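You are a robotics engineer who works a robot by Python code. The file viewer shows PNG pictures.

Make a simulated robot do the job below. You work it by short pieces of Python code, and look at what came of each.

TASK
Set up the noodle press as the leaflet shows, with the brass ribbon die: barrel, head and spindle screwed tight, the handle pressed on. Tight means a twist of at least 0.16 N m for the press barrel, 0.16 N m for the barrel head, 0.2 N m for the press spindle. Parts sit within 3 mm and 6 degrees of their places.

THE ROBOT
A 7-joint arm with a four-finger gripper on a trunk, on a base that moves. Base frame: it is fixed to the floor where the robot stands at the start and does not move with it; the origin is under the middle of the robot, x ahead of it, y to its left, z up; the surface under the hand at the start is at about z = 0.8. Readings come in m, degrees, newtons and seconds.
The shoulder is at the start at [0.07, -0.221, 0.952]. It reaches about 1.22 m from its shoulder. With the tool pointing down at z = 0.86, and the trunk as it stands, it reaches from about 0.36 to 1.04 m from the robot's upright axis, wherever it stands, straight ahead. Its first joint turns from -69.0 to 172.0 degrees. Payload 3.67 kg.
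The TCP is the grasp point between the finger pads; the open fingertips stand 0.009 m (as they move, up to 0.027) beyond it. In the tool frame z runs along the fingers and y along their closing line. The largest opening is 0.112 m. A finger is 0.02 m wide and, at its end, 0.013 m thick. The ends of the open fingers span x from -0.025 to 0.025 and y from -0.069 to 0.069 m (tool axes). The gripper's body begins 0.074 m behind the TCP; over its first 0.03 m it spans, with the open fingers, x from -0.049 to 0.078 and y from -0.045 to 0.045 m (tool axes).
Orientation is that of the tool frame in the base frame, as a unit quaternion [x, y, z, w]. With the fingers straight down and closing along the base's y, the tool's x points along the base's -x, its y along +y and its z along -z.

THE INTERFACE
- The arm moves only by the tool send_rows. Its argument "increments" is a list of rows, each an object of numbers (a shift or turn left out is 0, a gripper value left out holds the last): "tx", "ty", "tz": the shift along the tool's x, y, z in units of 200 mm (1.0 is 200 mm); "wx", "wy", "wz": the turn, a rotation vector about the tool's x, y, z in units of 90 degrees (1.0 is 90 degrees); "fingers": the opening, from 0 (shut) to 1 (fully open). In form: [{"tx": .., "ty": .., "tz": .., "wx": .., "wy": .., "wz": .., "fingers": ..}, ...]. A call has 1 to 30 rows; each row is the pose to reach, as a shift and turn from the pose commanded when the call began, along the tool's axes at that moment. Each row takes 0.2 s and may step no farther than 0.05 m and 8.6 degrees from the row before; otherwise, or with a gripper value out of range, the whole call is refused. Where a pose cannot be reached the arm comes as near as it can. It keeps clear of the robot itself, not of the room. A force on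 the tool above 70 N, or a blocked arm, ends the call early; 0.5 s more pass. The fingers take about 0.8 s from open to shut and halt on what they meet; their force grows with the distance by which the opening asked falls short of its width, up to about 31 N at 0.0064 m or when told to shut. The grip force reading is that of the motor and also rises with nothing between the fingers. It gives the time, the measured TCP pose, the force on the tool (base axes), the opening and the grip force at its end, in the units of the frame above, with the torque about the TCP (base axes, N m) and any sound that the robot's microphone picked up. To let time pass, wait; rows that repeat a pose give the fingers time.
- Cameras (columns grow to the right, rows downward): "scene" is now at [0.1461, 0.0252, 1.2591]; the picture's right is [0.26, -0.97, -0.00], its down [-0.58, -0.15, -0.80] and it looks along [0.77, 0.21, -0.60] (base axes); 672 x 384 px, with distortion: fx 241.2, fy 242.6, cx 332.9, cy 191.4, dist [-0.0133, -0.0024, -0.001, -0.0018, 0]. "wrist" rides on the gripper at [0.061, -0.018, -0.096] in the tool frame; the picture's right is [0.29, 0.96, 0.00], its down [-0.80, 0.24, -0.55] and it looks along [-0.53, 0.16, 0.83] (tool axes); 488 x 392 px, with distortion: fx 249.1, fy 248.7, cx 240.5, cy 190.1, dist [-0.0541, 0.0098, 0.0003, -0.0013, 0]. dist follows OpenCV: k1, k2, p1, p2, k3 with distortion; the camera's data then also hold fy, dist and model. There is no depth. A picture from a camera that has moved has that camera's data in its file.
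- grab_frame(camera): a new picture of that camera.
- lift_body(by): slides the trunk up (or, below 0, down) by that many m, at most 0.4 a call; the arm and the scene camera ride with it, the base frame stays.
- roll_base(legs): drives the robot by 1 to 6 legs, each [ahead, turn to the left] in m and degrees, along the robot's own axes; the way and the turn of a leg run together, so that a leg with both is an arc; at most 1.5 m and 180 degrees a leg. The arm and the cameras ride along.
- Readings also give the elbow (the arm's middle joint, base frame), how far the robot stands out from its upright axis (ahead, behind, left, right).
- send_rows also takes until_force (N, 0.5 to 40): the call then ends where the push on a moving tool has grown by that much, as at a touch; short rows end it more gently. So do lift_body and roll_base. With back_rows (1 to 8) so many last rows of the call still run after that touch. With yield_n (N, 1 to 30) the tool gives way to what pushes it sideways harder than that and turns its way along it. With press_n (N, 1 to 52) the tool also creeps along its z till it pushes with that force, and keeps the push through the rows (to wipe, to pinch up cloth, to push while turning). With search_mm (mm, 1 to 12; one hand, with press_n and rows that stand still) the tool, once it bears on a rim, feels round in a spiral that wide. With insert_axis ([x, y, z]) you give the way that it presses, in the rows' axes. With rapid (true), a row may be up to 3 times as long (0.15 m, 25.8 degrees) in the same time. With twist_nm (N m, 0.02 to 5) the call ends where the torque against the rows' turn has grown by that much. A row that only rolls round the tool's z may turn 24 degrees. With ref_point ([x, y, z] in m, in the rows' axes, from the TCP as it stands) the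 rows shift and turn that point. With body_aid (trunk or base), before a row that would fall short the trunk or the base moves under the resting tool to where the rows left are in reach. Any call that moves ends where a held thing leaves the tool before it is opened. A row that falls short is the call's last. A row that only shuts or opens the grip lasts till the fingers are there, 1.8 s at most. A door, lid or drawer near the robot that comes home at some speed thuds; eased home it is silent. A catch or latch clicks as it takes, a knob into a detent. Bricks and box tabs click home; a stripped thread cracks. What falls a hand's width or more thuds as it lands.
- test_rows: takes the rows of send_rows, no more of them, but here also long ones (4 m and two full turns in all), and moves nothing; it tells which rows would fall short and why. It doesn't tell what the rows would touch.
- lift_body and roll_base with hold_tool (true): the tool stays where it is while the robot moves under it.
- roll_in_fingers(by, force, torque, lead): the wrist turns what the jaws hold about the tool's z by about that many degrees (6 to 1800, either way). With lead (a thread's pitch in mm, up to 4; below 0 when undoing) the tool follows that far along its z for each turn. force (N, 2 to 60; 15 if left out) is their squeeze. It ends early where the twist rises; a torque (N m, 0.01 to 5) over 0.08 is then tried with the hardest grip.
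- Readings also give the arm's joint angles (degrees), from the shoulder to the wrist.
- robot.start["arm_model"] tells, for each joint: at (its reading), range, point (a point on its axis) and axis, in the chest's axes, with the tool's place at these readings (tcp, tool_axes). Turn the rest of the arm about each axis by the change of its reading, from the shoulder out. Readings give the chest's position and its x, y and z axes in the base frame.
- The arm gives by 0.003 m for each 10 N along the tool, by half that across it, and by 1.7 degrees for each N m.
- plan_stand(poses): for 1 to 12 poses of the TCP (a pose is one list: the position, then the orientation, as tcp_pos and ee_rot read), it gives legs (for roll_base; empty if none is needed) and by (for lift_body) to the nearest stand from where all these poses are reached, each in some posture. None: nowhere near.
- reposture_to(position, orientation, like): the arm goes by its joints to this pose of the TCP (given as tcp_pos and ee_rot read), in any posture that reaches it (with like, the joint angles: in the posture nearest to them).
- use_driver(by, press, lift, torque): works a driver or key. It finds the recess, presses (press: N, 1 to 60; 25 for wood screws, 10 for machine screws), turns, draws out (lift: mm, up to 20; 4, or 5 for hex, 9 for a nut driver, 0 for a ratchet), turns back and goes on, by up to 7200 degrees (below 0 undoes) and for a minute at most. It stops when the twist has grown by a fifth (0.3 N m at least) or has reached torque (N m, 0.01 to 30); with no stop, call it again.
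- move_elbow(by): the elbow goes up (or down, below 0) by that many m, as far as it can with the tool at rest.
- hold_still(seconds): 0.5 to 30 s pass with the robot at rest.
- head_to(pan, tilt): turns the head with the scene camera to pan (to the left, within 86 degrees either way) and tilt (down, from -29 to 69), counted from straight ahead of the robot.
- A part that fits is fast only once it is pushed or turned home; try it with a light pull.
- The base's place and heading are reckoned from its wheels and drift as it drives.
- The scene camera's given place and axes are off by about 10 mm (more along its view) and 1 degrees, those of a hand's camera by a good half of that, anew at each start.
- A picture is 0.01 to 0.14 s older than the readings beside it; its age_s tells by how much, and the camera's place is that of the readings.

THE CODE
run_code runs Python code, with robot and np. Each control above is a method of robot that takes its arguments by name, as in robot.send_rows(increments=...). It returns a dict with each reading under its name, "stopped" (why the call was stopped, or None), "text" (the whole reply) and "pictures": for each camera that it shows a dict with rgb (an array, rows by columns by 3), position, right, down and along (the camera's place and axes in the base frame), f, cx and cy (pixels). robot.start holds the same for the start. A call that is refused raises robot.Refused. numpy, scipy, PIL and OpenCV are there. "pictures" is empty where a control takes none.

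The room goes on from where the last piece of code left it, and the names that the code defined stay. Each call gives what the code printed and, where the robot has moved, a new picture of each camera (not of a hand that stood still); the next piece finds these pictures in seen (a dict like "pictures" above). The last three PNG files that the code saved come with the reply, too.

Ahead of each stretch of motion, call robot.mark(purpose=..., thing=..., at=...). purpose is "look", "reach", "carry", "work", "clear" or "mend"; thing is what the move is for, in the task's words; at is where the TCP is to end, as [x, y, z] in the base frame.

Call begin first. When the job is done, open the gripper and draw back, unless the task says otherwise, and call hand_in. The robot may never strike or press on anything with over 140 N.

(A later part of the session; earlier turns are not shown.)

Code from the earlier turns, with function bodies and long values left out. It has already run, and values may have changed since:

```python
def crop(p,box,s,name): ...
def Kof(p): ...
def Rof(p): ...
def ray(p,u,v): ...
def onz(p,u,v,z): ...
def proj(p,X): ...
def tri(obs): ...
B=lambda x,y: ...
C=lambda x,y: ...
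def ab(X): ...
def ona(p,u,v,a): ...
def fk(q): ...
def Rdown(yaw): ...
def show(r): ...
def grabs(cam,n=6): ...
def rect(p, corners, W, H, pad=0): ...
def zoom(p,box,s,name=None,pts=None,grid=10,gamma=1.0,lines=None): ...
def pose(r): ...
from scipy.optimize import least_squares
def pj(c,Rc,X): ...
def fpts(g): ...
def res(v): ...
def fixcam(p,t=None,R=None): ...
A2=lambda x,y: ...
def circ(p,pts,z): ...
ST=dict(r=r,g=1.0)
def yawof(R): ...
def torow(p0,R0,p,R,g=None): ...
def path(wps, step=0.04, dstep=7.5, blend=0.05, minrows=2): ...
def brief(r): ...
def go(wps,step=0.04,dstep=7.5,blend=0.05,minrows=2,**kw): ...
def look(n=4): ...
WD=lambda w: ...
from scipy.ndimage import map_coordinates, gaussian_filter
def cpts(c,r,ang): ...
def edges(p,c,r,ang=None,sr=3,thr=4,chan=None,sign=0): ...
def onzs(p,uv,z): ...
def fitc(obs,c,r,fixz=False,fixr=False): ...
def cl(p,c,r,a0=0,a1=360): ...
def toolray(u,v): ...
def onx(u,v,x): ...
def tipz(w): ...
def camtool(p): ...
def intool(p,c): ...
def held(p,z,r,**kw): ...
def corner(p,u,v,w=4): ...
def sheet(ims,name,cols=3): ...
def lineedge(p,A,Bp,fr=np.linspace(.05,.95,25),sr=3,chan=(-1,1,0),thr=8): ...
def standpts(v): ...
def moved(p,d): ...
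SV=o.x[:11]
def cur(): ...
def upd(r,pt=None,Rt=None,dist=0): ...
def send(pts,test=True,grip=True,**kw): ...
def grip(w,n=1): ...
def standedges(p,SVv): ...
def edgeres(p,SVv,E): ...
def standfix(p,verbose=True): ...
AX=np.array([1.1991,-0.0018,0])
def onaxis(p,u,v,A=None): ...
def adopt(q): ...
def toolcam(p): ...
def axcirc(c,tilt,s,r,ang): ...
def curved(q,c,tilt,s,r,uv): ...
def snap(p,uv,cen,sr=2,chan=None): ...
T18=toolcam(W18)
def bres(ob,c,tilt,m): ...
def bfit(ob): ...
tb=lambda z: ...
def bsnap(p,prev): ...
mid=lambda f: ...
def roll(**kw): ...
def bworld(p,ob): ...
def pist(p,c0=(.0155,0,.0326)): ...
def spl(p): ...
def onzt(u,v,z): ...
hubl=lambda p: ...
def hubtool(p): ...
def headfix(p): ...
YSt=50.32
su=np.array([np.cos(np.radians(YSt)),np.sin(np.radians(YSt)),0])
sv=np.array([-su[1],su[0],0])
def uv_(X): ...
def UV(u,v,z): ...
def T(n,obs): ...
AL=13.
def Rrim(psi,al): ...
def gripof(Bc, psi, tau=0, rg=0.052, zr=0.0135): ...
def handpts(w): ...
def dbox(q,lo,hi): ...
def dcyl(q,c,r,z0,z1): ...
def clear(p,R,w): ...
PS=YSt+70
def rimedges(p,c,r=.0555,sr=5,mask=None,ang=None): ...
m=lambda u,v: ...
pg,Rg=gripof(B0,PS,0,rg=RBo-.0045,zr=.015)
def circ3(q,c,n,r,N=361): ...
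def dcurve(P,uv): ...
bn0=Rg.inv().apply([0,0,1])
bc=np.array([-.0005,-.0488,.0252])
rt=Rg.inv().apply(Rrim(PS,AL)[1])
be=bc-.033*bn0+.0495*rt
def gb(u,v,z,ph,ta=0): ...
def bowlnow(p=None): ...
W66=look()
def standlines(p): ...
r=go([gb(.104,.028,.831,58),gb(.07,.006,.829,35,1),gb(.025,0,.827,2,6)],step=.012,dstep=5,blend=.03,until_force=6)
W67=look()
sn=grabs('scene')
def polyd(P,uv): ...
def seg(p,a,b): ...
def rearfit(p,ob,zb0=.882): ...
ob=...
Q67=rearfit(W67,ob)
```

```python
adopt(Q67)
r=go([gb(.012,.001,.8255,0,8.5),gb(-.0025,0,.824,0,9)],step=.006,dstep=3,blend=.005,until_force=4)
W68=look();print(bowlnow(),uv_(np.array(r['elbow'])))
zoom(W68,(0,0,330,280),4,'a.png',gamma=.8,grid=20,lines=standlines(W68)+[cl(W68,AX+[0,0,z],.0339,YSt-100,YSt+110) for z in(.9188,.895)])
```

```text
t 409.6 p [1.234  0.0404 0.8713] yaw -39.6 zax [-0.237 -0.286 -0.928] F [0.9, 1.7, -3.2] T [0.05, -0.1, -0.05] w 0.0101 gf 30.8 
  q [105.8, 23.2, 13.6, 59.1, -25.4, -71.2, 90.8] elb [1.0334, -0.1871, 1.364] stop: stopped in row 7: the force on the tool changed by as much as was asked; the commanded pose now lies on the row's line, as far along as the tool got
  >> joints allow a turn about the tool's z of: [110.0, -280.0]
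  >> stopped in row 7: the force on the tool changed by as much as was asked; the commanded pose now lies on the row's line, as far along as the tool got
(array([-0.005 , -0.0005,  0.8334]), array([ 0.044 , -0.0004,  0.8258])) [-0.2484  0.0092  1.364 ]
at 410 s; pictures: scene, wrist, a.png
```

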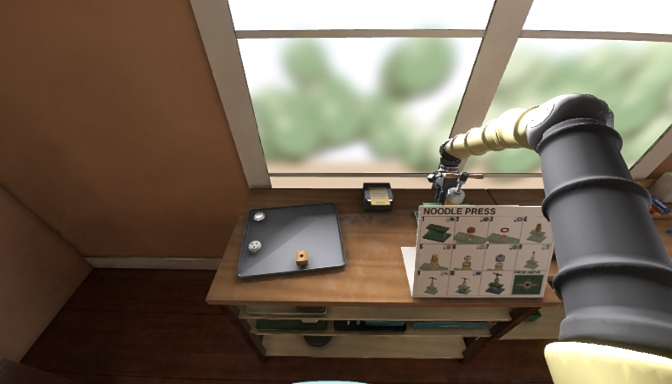

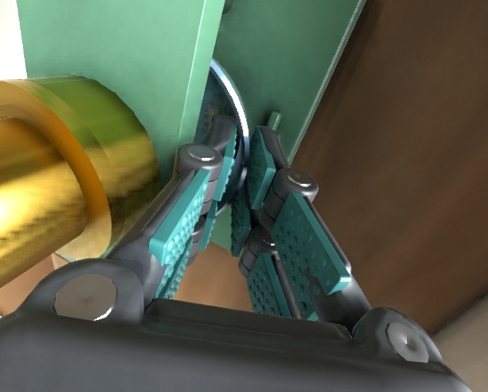

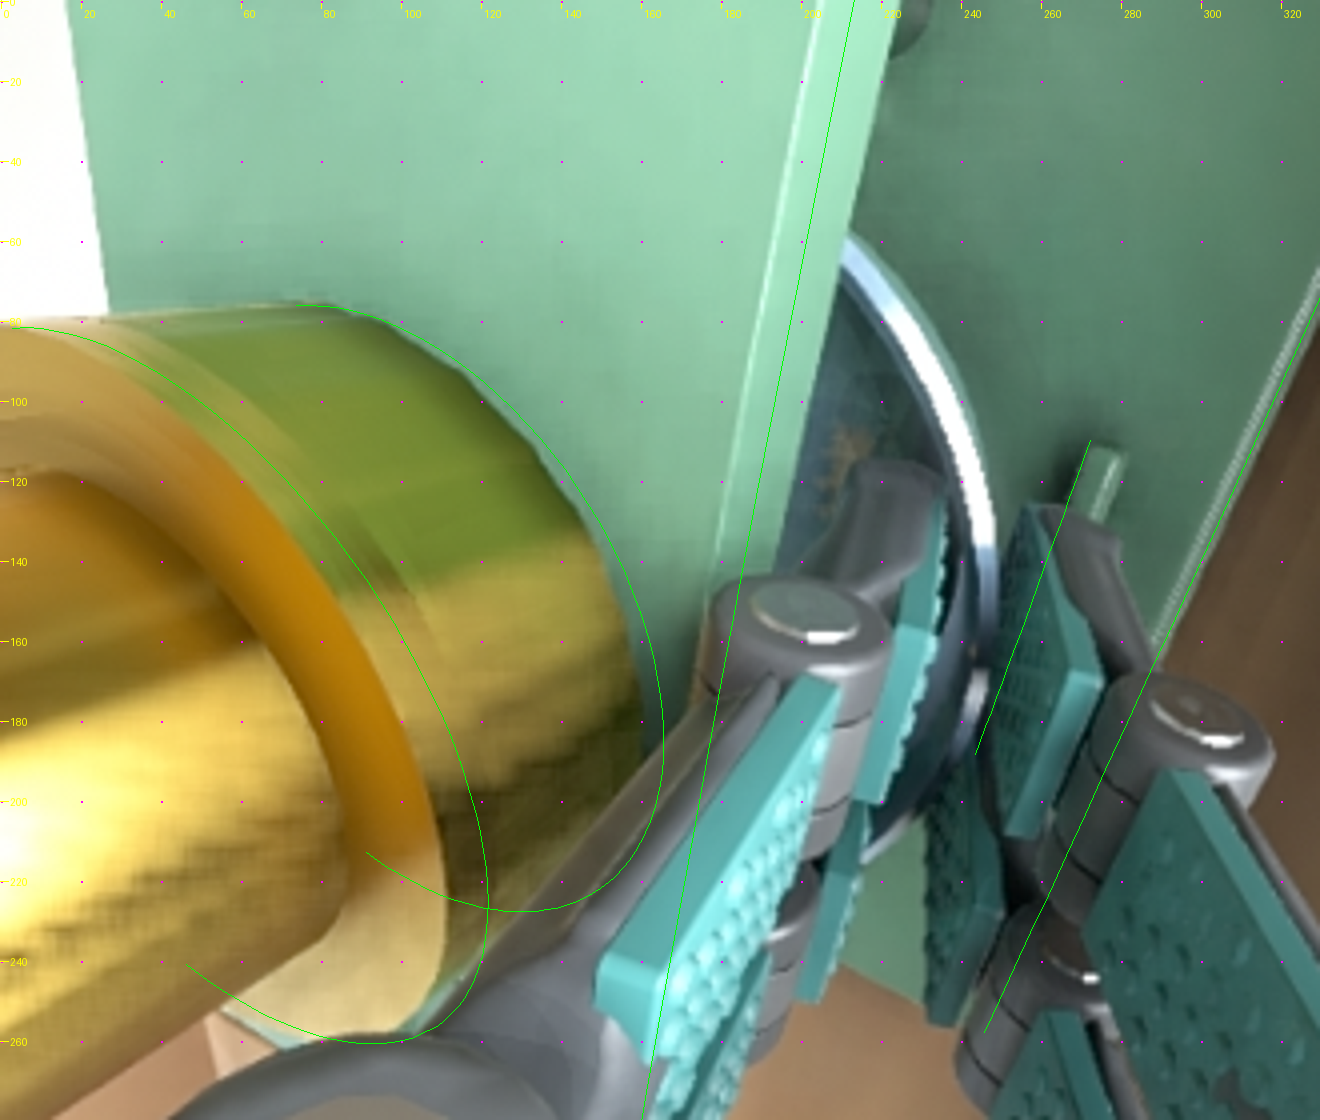

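```python
def tracel(p,pts,sr=2.5,mode='bright'):
    im=p['rgb'].astype(float).mean(2);out=[]
    for u,v in pts:
        s=np.arange(-sr,sr+.01,.1);f=lambda x:np.mean([map_coordinates(im,[np.full(len(x),v+j),u+x],order=1) for j in(-.5,0,.5)],0)
        g=f(s) if mode=='bright' else abs(f(s+.7)-f(s-.7));out.append((u+s[g.argmax()],v))
    return out
ob=dict(top=tracel(W68,[(203,10),(193.5,60),(186,100),(180,135)]),bot=tracel(W68,[(222.5,10),(213,50),(202.5,100),(195,135)],mode='edge'),base=tracel(W68,[(328,70),(309,115),(291,155)]),ft=[(30,92),(60,116),(83,147),(100,180),(110,215),(107,248)],fb=[(80,76),(110,89),(135,115),(150,140),(160,178)])
Q68=rearfit(W68,ob);print(bowlnow(Q68),clear(Q68['t'],Q68['R'],.0101))
print('front edge',uv_(onz(Q68,17,5,.894)),uv_(onz(Q68,25.5,70,.894)))
print('fence end',[uv_(onz(Q68,*q,.819)) for q in[(273,111),(279.5,112.5),(268.5,124),(274.5,127)]])
print('front rim',uv_(Q68['t']+Q68['R'].apply(bc-.0555*rt)))
zoom(Q68,(190,70,320,200),9,'a.png',gamma=.8,lines=standlines(Q68))
```

```text
shift uv 1.6 -0.7 -2.3 rot [0.0904 0.0566 0.137 ] zb 0.8822575075455235 [-0.9 -0.3 -0.6  0.2 -0.4 -0.2  0.4  0.4  0.8  0.7  0.6  0.8 -0.9  0.1  0.8  1.4  0.9  1.2 -0.6 -0.8 -1.2 -1. ]
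(array([-0.0033, -0.0013,  0.831 ]), array([ 0.0456, -0.0011,  0.8235])) {'plat': 1, 'flange': 5, 'barrel': 13, 'handle': 40, 'window': 45, 'box': 126, 'fence': 21, 'pillar': 48}
front edge [-0.0342  0.048   0.894 ] [-0.0347  0.0256  0.894 ]
fence end [array([0.0529, 0.0283, 0.819 ]), array([0.0567, 0.029 , 0.819 ]), array([0.0531, 0.0203, 0.819 ]), array([0.0571, 0.02  , 0.819 ])]
front rim [-0.0532 -0.0015  0.8721]
at 410 s; pictures: a.png
```

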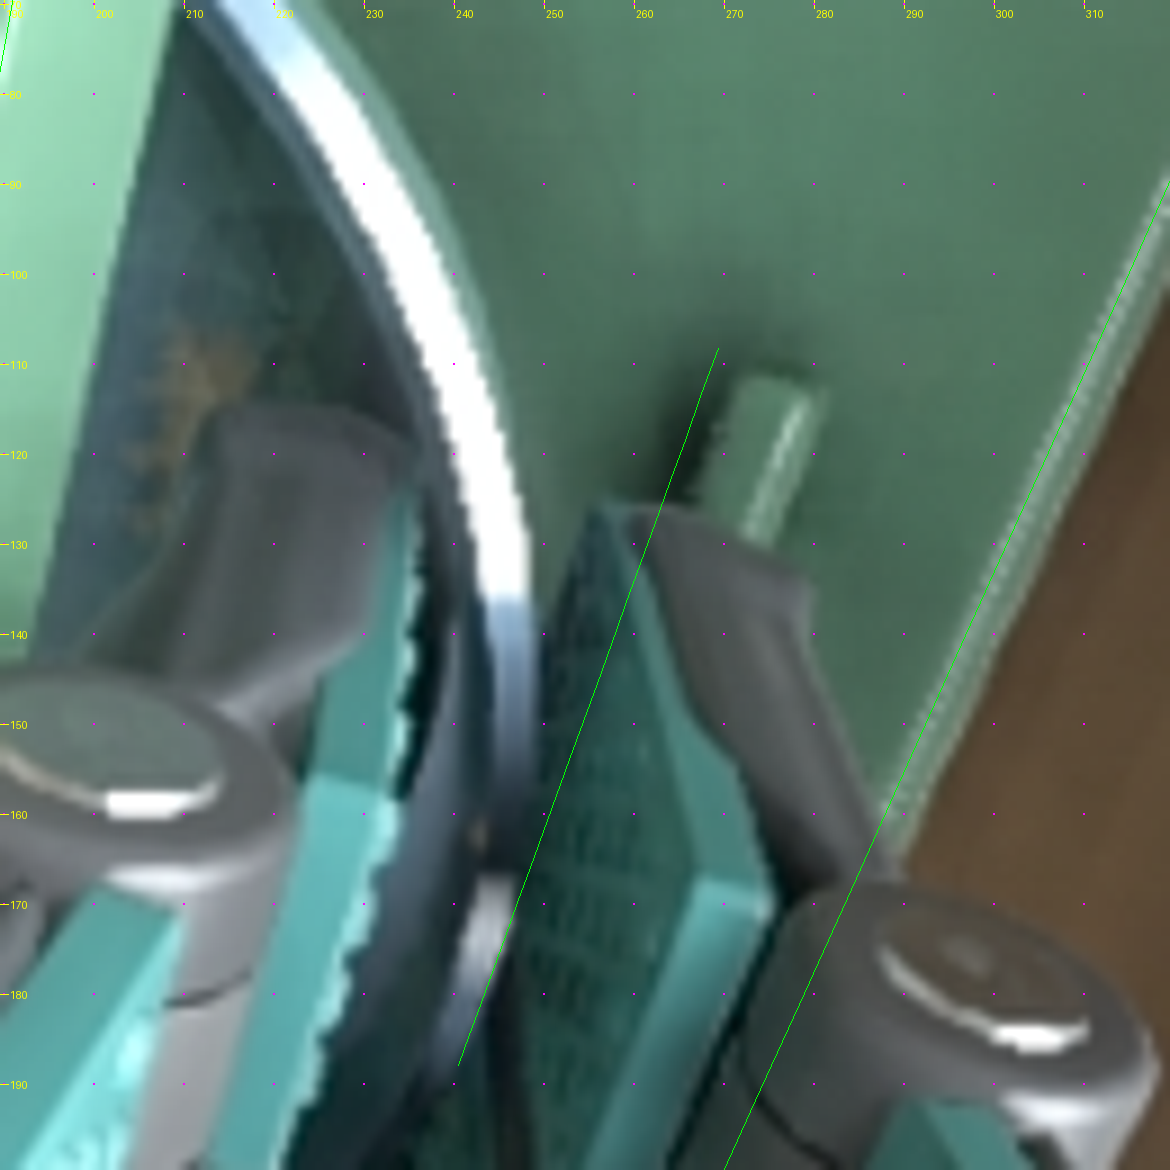

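```python
adopt(Q68);g=ST['g']
pts=[(*gb(-.0018,0,z,0,9),g) for z in(.8225,.820,.817,.814,.811,.809,.807,.805)]
r=send(pts,until_force=4)
W69=look();print(bowlnow())
zoom(W69,(0,0,330,280),4,'a.png',gamma=.8,grid=20,lines=standlines(W69)+[cl(W69,AX+[0,0,z],.0339,YSt-100,YSt+110) for z in(.9188,.895)])
```

```text
t 411.9 p [1.2356 0.0418 0.8554] yaw -39.6 zax [-0.243 -0.292 -0.925] F [-0.5, -1.9, 0.8] T [-0.01, -0.04, 0.01] w 0.0101 gf 31.2 
  q [103.7, 22.7, 13.7, 56.8, -24.7, -71.6, 90.2] elb [1.0315, -0.1806, 1.3527] stop: stopped in row 8: the force on the tool changed by as much as was asked; the commanded pose now lies on the row's line, as far along as the tool got
  >> joints allow a turn about the tool's z of: [110.0, -270.0]
  >> stopped in row 8: the force on the tool changed by as much as was asked; the commanded pose now lies on the row's line, as far along as the tool got
(array([-0.003 , -0.0008,  0.8178]), array([ 0.0458, -0.0007,  0.81  ]))
at 412 s; pictures: scene, wrist, a.png
```

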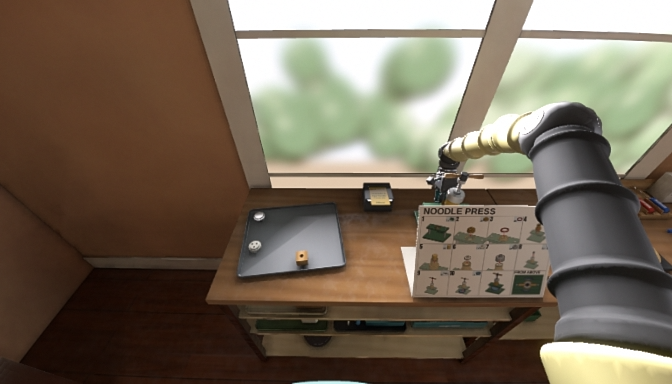

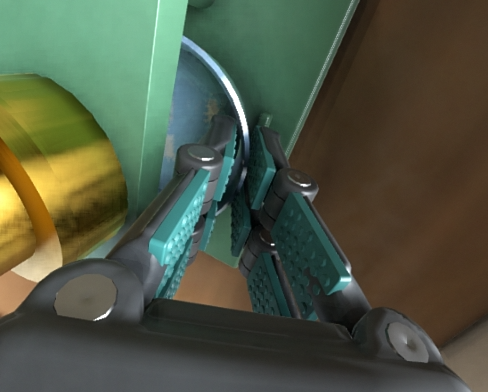

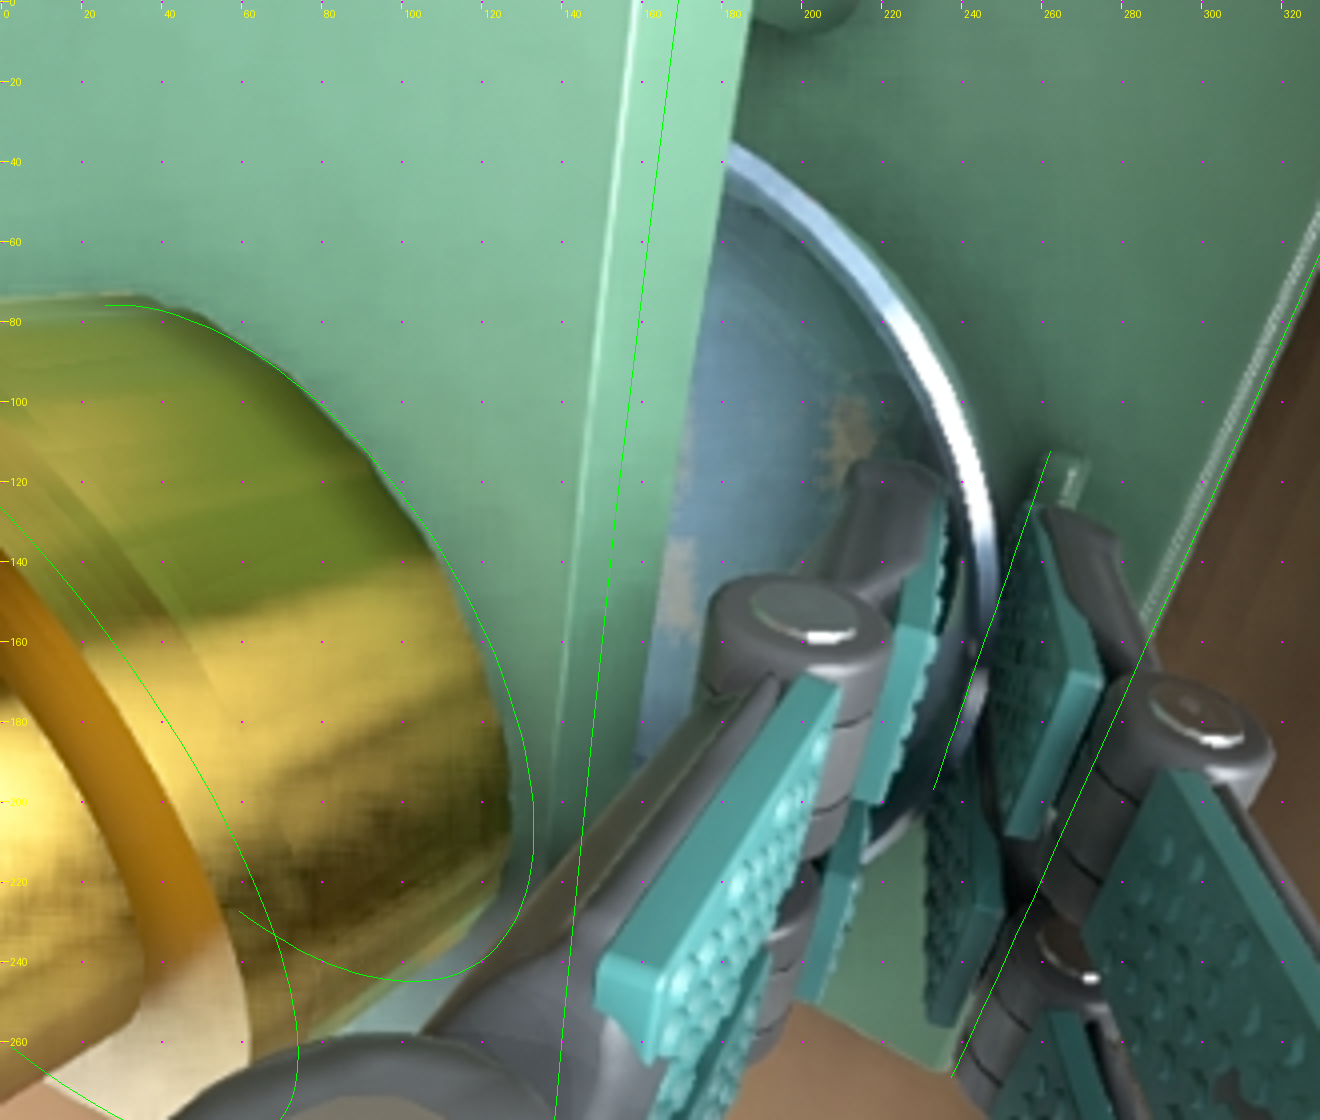

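```python
ob=dict(top=tracel(W69,[(157.5,10),(151.5,60),(146,110),(140.5,165)]),bot=tracel(W69,[(186.5,10),(177,60),(169,115),(161,175)],mode='edge'),base=tracel(W69,[(326,60),(306,108),(288,150)]),ft=[(2,139),(25,170),(45,205),(57,237),(62,260)],fb=[(35,73.5),(65,87),(90,114),(110,143),(124,180)])
Q69=rearfit(W69,ob);print(bowlnow(Q69),clear(Q69['t'],Q69['R'],.0101),clear(Q69['t'],Q69['R'],.015)['plat'])
print('fence end',[uv_(onz(Q69,*q,.819)) for q in[(261.5,113),(270,114.5)]],'base corner',uv_(onz(Q69,236,267,.809)))
```

```text
shift uv 1.6 -2.0 -2.0 rot [0.1338 0.0731 0.1037] zb 0.8827357894451541 [-0.3 -0.7  0.2  0.1 -0.9 -0.2  0.8  0.7  0.8  0.8  0.5  0.1 -0.2  0.1  1.2  0.7  1.7 -0.9 -0.5 -1.3 -1.2]
(array([-0.0014, -0.0027,  0.8157]), array([ 0.0475, -0.0026,  0.808 ])) {'plat': 4, 'flange': 12, 'barrel': 16, 'handle': 49, 'window': 42, 'box': 125, 'fence': 7, 'pillar': 51} 1
fence end [array([0.0521, 0.0273, 0.819 ]), array([0.0566, 0.0283, 0.819 ])] base corner [ 0.0721 -0.0979  0.809 ]
at 412 s; pictures: none, as the robot has not moved
```

```python
adopt(Q69);p,R=cur();g=ST['g'];p1=p+.002*sv;g1=WD(.016);zt=R.apply([0,0,1])
r=send([(p+.0012*sv,R,g),(p1,R,g),(p1,R,g)])
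robot.mark(purpose="clear",thing="bowl",at=[float(x) for x in p1-.03*zt])
r=send([(p1,R,g1),(p1,R,g1),(p1-.003*zt,R,g1),(p1-.006*zt,R,g1),(p1-.009*zt,R,g1),(p1-.013*zt,R,g1),(p1-.018*zt,R,g1),(p1-.024*zt+.002*su,R,g1)],until_force=10)
W70=look();print(bowlnow())
zoom(W70,(0,0,330,280),4,'a.png',gamma=.8,grid=20,lines=standlines(W70)+[cl(W70,AX+[0,0,z],.0339,YSt-100,YSt+110) for z in(.9188,.895)]+[cl(W70,AX+[0,0,.8415],.0555)])
```

```text
t 412.5 p [1.2362 0.0431 0.8566] yaw -39.7 zax [-0.244 -0.294 -0.924] F [-0.4, -0.9, -0.5] T [0.0, -0.02, -0.02] w 0.0101 gf 30.7 
  q [103.7, 22.5, 13.6, 56.9, -24.7, -71.6, 90.3] elb [1.0337, -0.1815, 1.3541] stop: None
  >> joints allow a turn about the tool's z of: [110.0, -280.0]
t 414.6 p [1.2405 0.0493 0.8772] yaw -39.6 zax [-0.243 -0.294 -0.924] F [-0.6, 0.4, 0.0] T [0.02, -0.04, -0.01] w 0.0161 gf 0.1 
  q [104.6, 22.2, 13.5, 55.6, -24.1, -73.5, 89.8] elb [1.0305, -0.1782, 1.3574] stop: None
  >> joints allow a turn about the tool's z of: [110.0, -270.0]
(array([0.0058, 0.0002, 0.8397]), array([0.0547, 0.0003, 0.8318]))
at 415 s; pictures: scene, wrist, a.png
```

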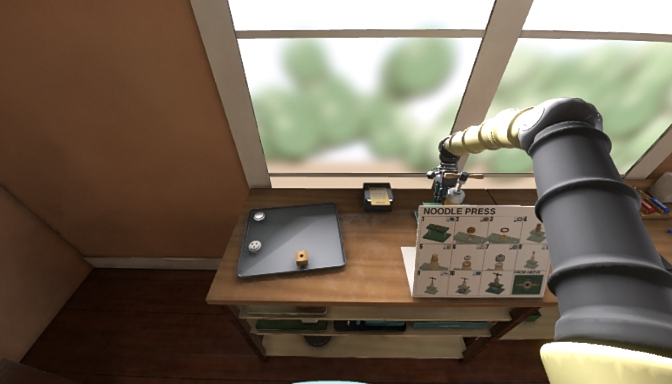

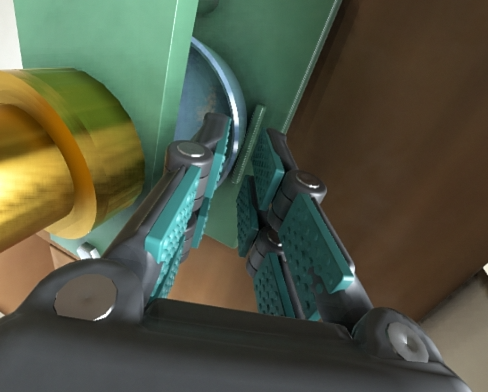

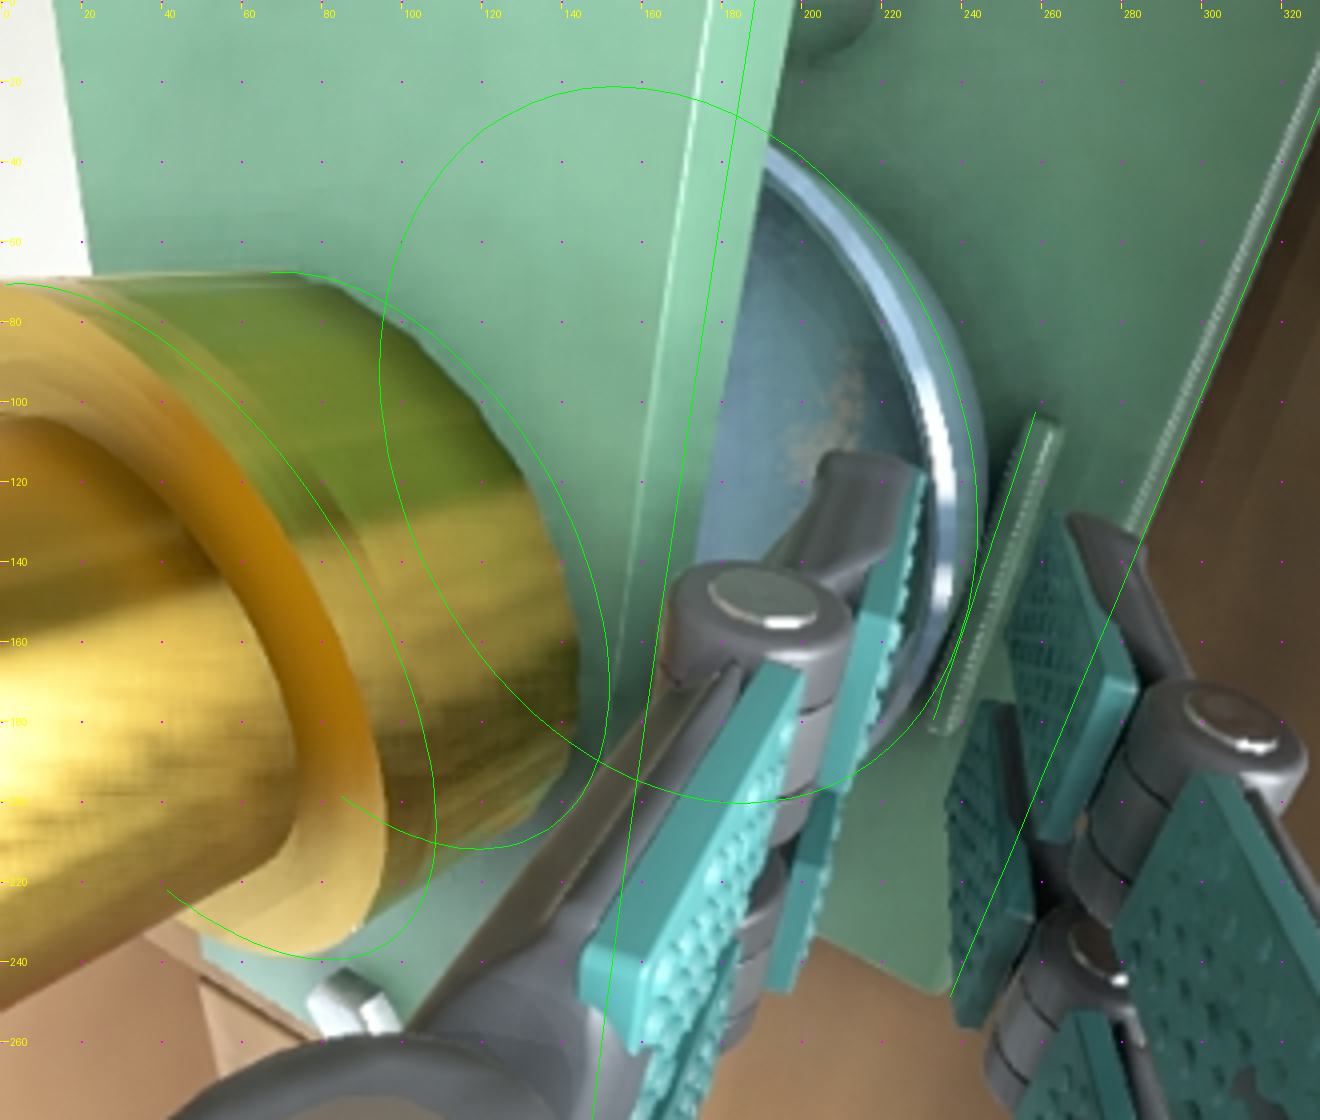

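```python
ob=dict(top=tracel(W70,[(176,10),(168.5,60),(161.5,110),(155.5,155)]),bot=tracel(W70,[(196,10),(186,60),(178,110),(174,135)],mode='edge'),base=tracel(W70,[(326,22),(305,75),(284,127)]),ft=[(20,77),(45,101),(68,132),(86,170),(96,205),(89,231)],fb=[(75,69),(100,82),(120,103),(135,132),(144,165)])
Q70=rearfit(W70,ob)
def band(p,c,r=.054,ang=None,sr=5):
    ang=np.arange(YSt-25,YSt+62,4.) if ang is None else ang
    a=proj(p,cpts(c,r,ang));o=proj(p,cpts(c,r*1.01,ang))-a;t=proj(p,cpts(c,r,ang+.5))-a;t/=np.linalg.norm(t,axis=1)[:,None];n=np.c_[t[:,1],-t[:,0]];n*=np.sign((o*n).sum(1))[:,None]
    im=p['rgb'].astype(float)@[.2,.2,.6];s=np.arange(-sr,sr+.01,.1);out=[]
    for x,ni in zip(a,n):
        g=map_coordinates(im,[x[1]+s*ni[1],x[0]+s*ni[0]],order=1);m=g>g.max()-.35*(g.max()-g.min())
        out.append(x+ni*s[m].mean())
    return np.array(out)
e=band(Q70,UV(-.002,0,.8415),ang=np.arange(YSt-24,YSt+50,3.))
for z in(.840,.8415,.843):
  for rr in(.054,.0545):
    f=fitc([(Q70,e)],UV(0,0,z),rr,fixz=True,fixr=True);print(z,rr,uv_(f[0]),f[2])
print('fence',[uv_(onz(Q70,*q,.819)) for q in[(258.5,103.5),(263.5,104.5),(232,181),(237,182.5)]],'corner',uv_(onz(Q70,235,248,.809)))
zoom(Q70,(170,20,290,200),7,'a.png',e,gamma=.7,lines=[cl(Q70,AX+[0,0,.8415],.054,YSt-50,YSt+70),cl(Q70,AX+[0,0,.809],.0495,YSt-50,YSt+70)])
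```

```text
shift uv 1.8 -1.0 -3.9 rot [0.1516 0.0389 0.1526] zb 0.8824540337366604 [-1.6 -0.6 -0.3  0.  -0.9 -0.7  1.7  0.2  1.4  1.   0.8 -0.9  0.6  1.   1.8 -0.3  1.1  1.3 -0.5 -1.2 -0.7 -1.2]
0.84 0.054 [-0.0018  0.0011  0.84  ] 0.94
0.84 0.0545 [-0.0024  0.001   0.84  ] 1.0
0.8415 0.054 [-0.0015  0.0017  0.8415] 1.02
0.8415 0.0545 [-0.002   0.0017  0.8415] 1.08
0.843 0.054 [-0.0011  0.0024  0.843 ] 1.1
0.843 0.0545 [-0.0016  0.0023  0.843 ] 1.2
fence [array([0.0532, 0.0286, 0.819 ]), array([0.0563, 0.0292, 0.819 ]), array([ 0.0529, -0.029 ,  0.819 ]), array([ 0.0567, -0.0284,  0.819 ])] corner [ 0.0725 -0.0973  0.809 ]
at 415 s; pictures: a.png
```

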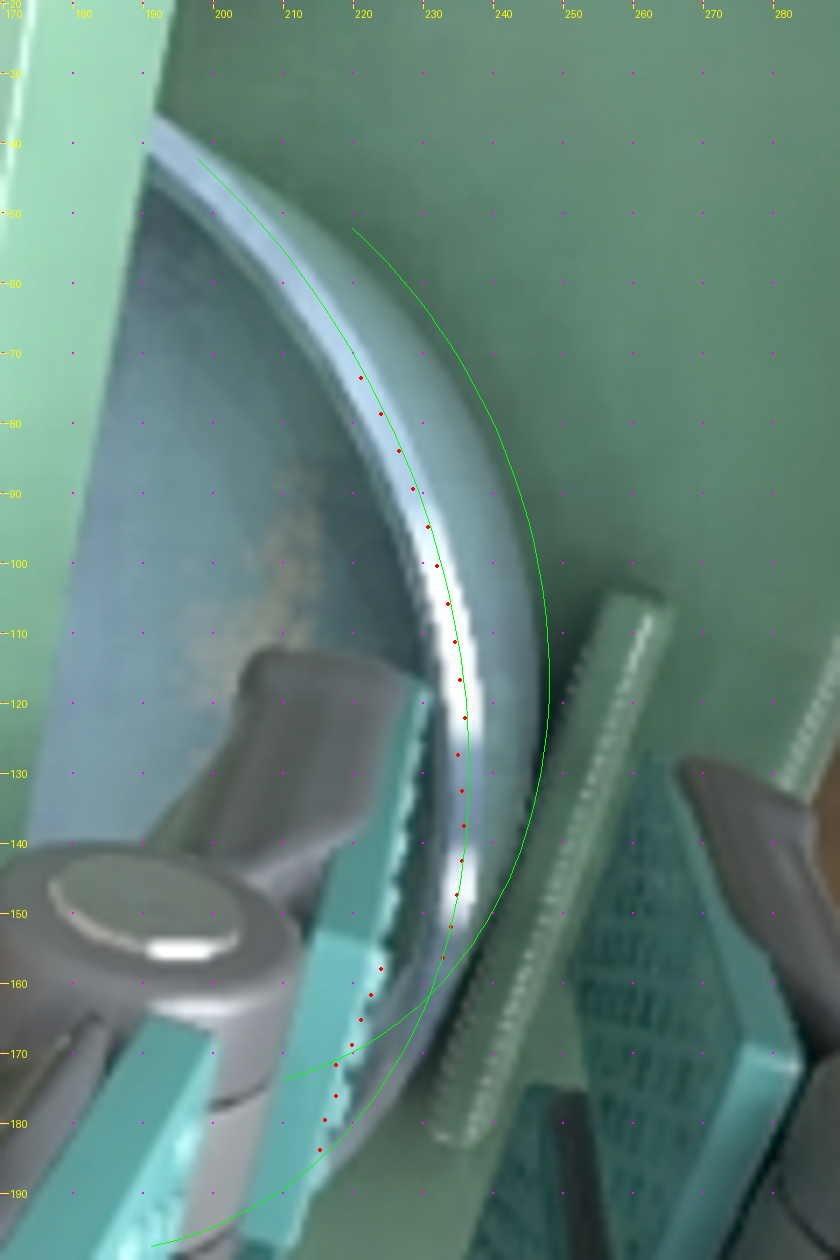

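```python
adopt(Q70);p,R=cur();print(uv_(p))
wps=[(UV(.088,.004,.925),Rrim(YSt,14)[0],WD(.02)),(UV(.095,.02,1.03),Rrim(YSt,3)[0],WD(.035)),(UV(.085,.03,1.13),Rrim(YSt,0)[0],WD(.07)),(UV(.02,.03,1.19),Rrim(YSt,0)[0],1.0)]
pts=path(wps,step=.03,blend=.04)
for q in pts: 
    c=clear(q[0],q[1],q[2]*.112);print(uv_(q[0]).round(3),{k:c[k] for k in('plat','barrel','handle','window')})
assert all(min(clear(q[0],q[1],q[2]*.112).values())>3 for q in pts)
robot.mark(purpose="clear",thing="bowl",at=[float(x) for x in wps[-1][0]])
r=send(pts)
W71=look(8)
zoom(W71,(150,0,330,170),7,'a.png',gamma=.8)
```

```text
[ 0.0676 -0.0002  0.8733]
[0.073 0.001 0.887] {'plat': 10, 'barrel': 23, 'handle': 47, 'window': 35}
[0.083 0.003 0.913] {'plat': 18, 'barrel': 29, 'handle': 47, 'window': 41}
[0.089 0.006 0.94 ] {'plat': 35, 'barrel': 32, 'handle': 48, 'window': 48}
[0.091 0.01  0.967] {'plat': 57, 'barrel': 32, 'handle': 46, 'window': 56}
[0.093 0.015 0.995] {'plat': 81, 'barrel': 34, 'handle': 44, 'window': 66}
[0.093 0.018 1.022] {'plat': 106, 'barrel': 34, 'handle': 43, 'window': 76}
[0.093 0.022 1.05 ] {'plat': 132, 'barrel': 43, 'handle': 38, 'window': 82}
[0.09  0.025 1.077] {'plat': 158, 'barrel': 62, 'handle': 38, 'window': 88}
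[0.087 0.027 1.104] {'plat': 185, 'barrel': 86, 'handle': 32, 'window': 93}
[0.078 0.029 1.129] {'plat': 210, 'barrel': 109, 'handle': 37, 'window': 97}
[0.063 0.03  1.15 ] {'plat': 235, 'barrel': 134, 'handle': 56, 'window': 106}
[0.042 0.03  1.169] {'plat': 258, 'barrel': 157, 'handle': 79, 'window': 119}
[0.027 0.03  1.183] {'plat': 277, 'barrel': 176, 'handle': 100, 'window': 130}
[0.02 0.03 1.19] {'plat': 286, 'barrel': 185, 'handle': 111, 'window': 135}
t 417.8 p [1.1879 0.0349 1.1935] yaw -40.0 zax [-0.001 -0.002 -1.   ] F [0.7, 0.5, 0.0] T [-0.02, -0.02, -0.01] w 0.1121 gf 0.1 
  q [143.3, 25.0, 8.0, 86.4, -29.0, -60.2, 99.3] elb [0.9526, -0.3246, 1.6272] stop: None
  >> joints allow a turn about the tool's z of: [130.0, -290.0]
at 418 s; pictures: scene, wrist, a.png
```

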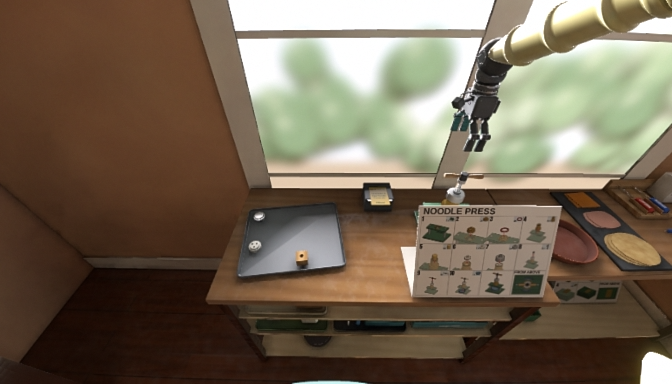

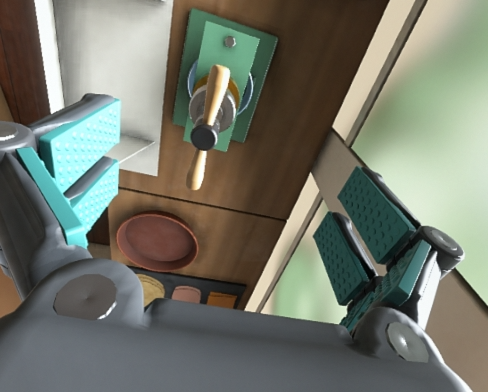

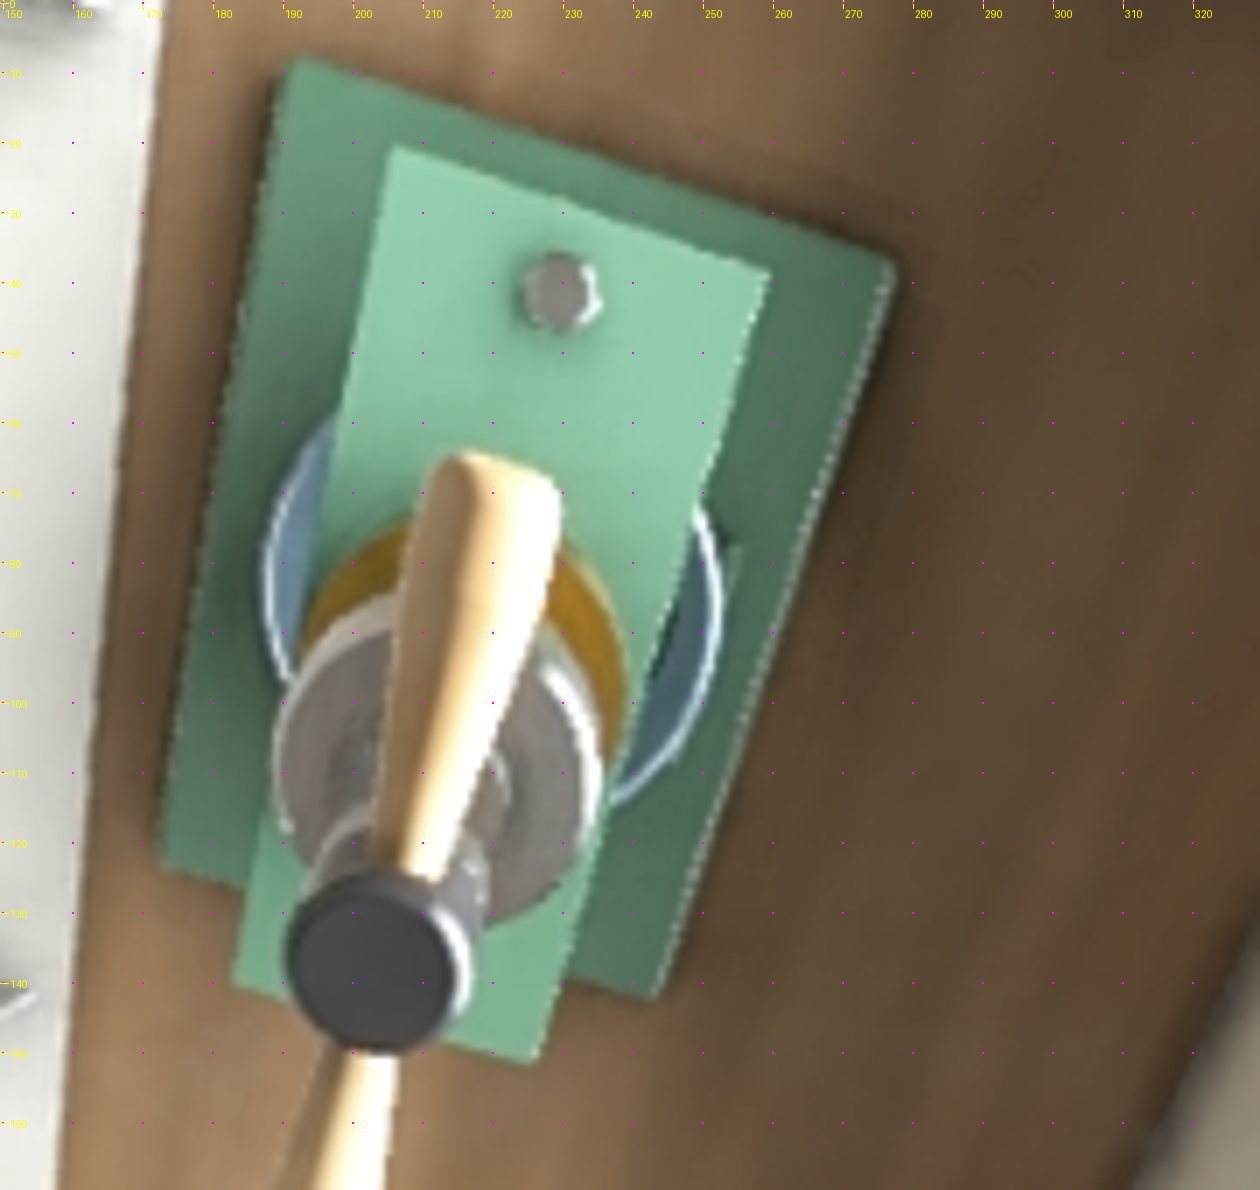

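```python
pl={(-.038,.09,.894):(205.7,20.3),(.038,.09,.894):(259.7,38.5),(.038,-.09,.894):(226,151.7),(-.038,-.09,.894):(182.6,140.2),(0,.075,.898):(229.8,41.2)}
bs={(-1,1):(190.7,7.3),(1,1):(277.8,36.8),(1,-1):(243,142.3),(-1,-1):(171.8,123.2)}
def f(v):
    q=moved(W71,v[:6]);o=[v[:3]/.004,v[3:6]/.004,(proj(q,[UV(*k) for k in pl])-np.array(list(pl.values()))).ravel()/.4,(proj(q,[UV(a*v[6],b*v[7],.809) for a,b in bs])-np.array(list(bs.values()))).ravel()/.5]
    return np.concatenate(o)
o=least_squares(f,np.r_[np.zeros(6),.0725,.099],x_scale=.001);print(o.x,o.fun[6:].round(1));Q71=moved(W71,o.x[:6])
e=np.r_[band(Q71,UV(0,0,.8415),ang=np.arange(YSt-38,YSt+30,4.),sr=2.5),band(Q71,UV(0,0,.8415),ang=np.arange(YSt+156,YSt+198,4.),sr=2)]
for z in(.840,.8415,.843):
    c=fitc([(Q71,e)],UV(0,0,z),.054,fixz=True);print('bowl',uv_(c[0]),c[1],c[2])
print('hub',uv_(onaxis(Q71,202.3,137.7)))
a=onz(Q71,220.5,67,1.061);b=onz(Q71,194.5,187,1.061);print('bar vs stand',np.degrees(np.arctan2(*(a-b)[[1,0]]))-YSt-90)
zoom(Q71,(175,45,265,125),12,'a.png',e,gamma=.8,lines=[cl(Q71,AX+[0,0,.8415],.054)])
sn=grabs('scene');zoom(sn,(200,150,580,310),4,'b.png',grid=0)
```

```text
[-0.0006  0.0002  0.0008  0.0006  0.0003  0.0023  0.0737  0.0995] [-0.3 -0.5 -0.7 -0.1  0.1  0.   0.4  0.3  0.4  0.5 -0.  -0.6 -0.3  0.5  0.3  0.2  0.5 -0.2]
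bowl [ 0.0014 -0.0002  0.84  ] 0.05447890760782076 0.08
bowl [0.0014 0.0001 0.8415] 0.05429759572863439 0.08
bowl [0.0015 0.0004 0.843 ] 0.054116283848861337 0.08
hub [-0.0019  0.0001  1.0691]
bar vs stand 0.9454091909210263
at 418 s; pictures: a.png, b.png
```

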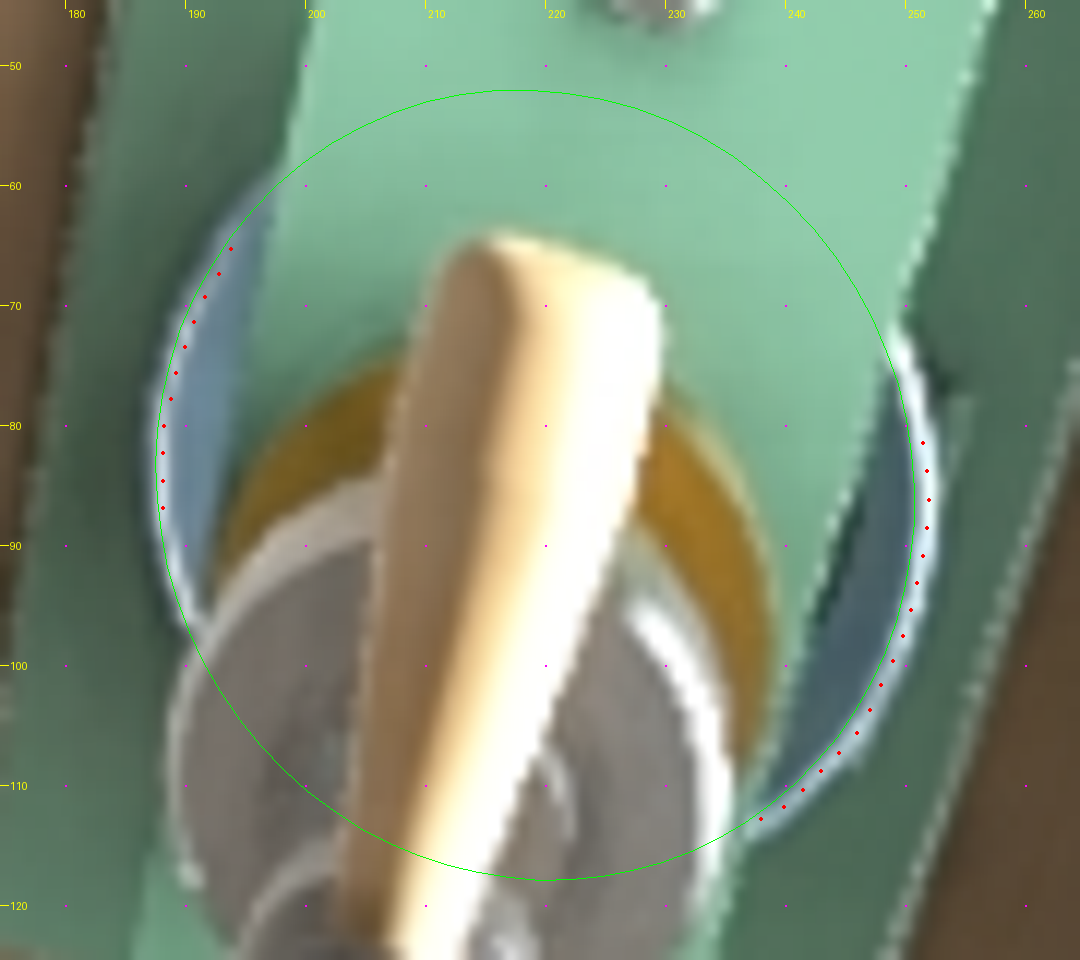

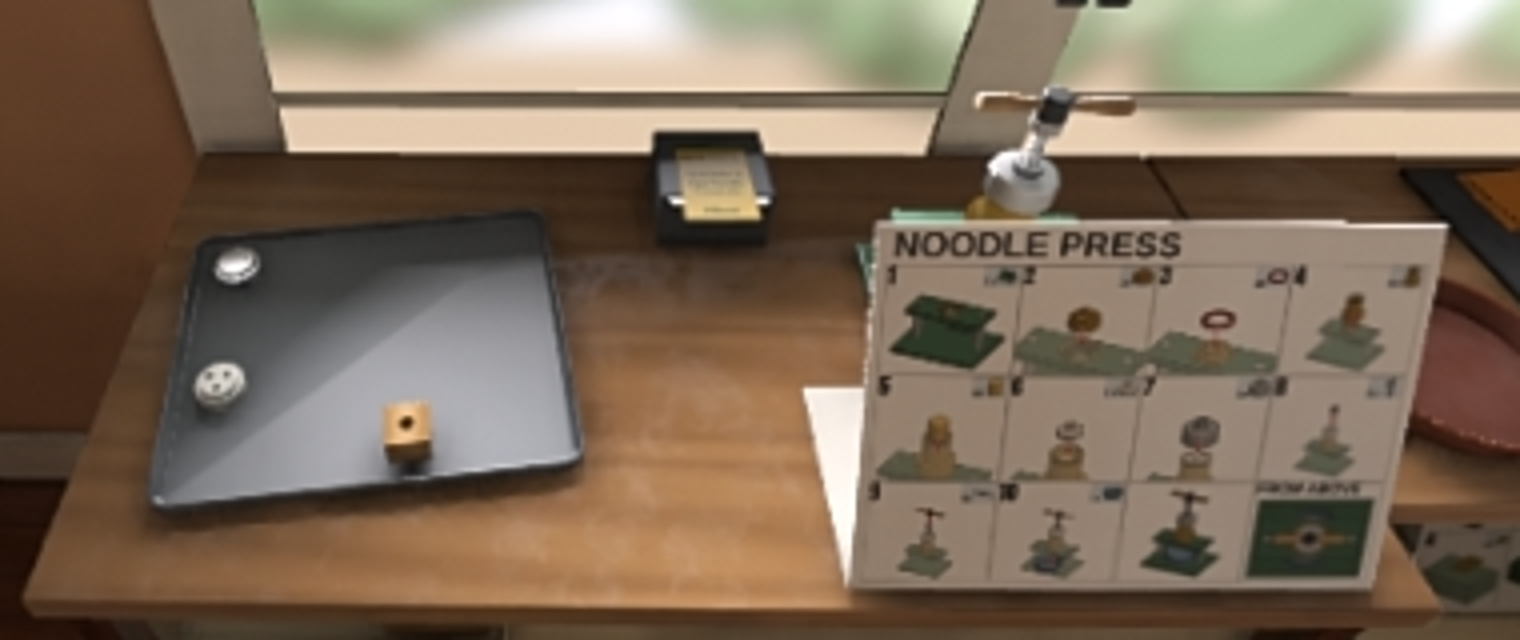

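Request:
hand_in()

```text
Handed in.
```

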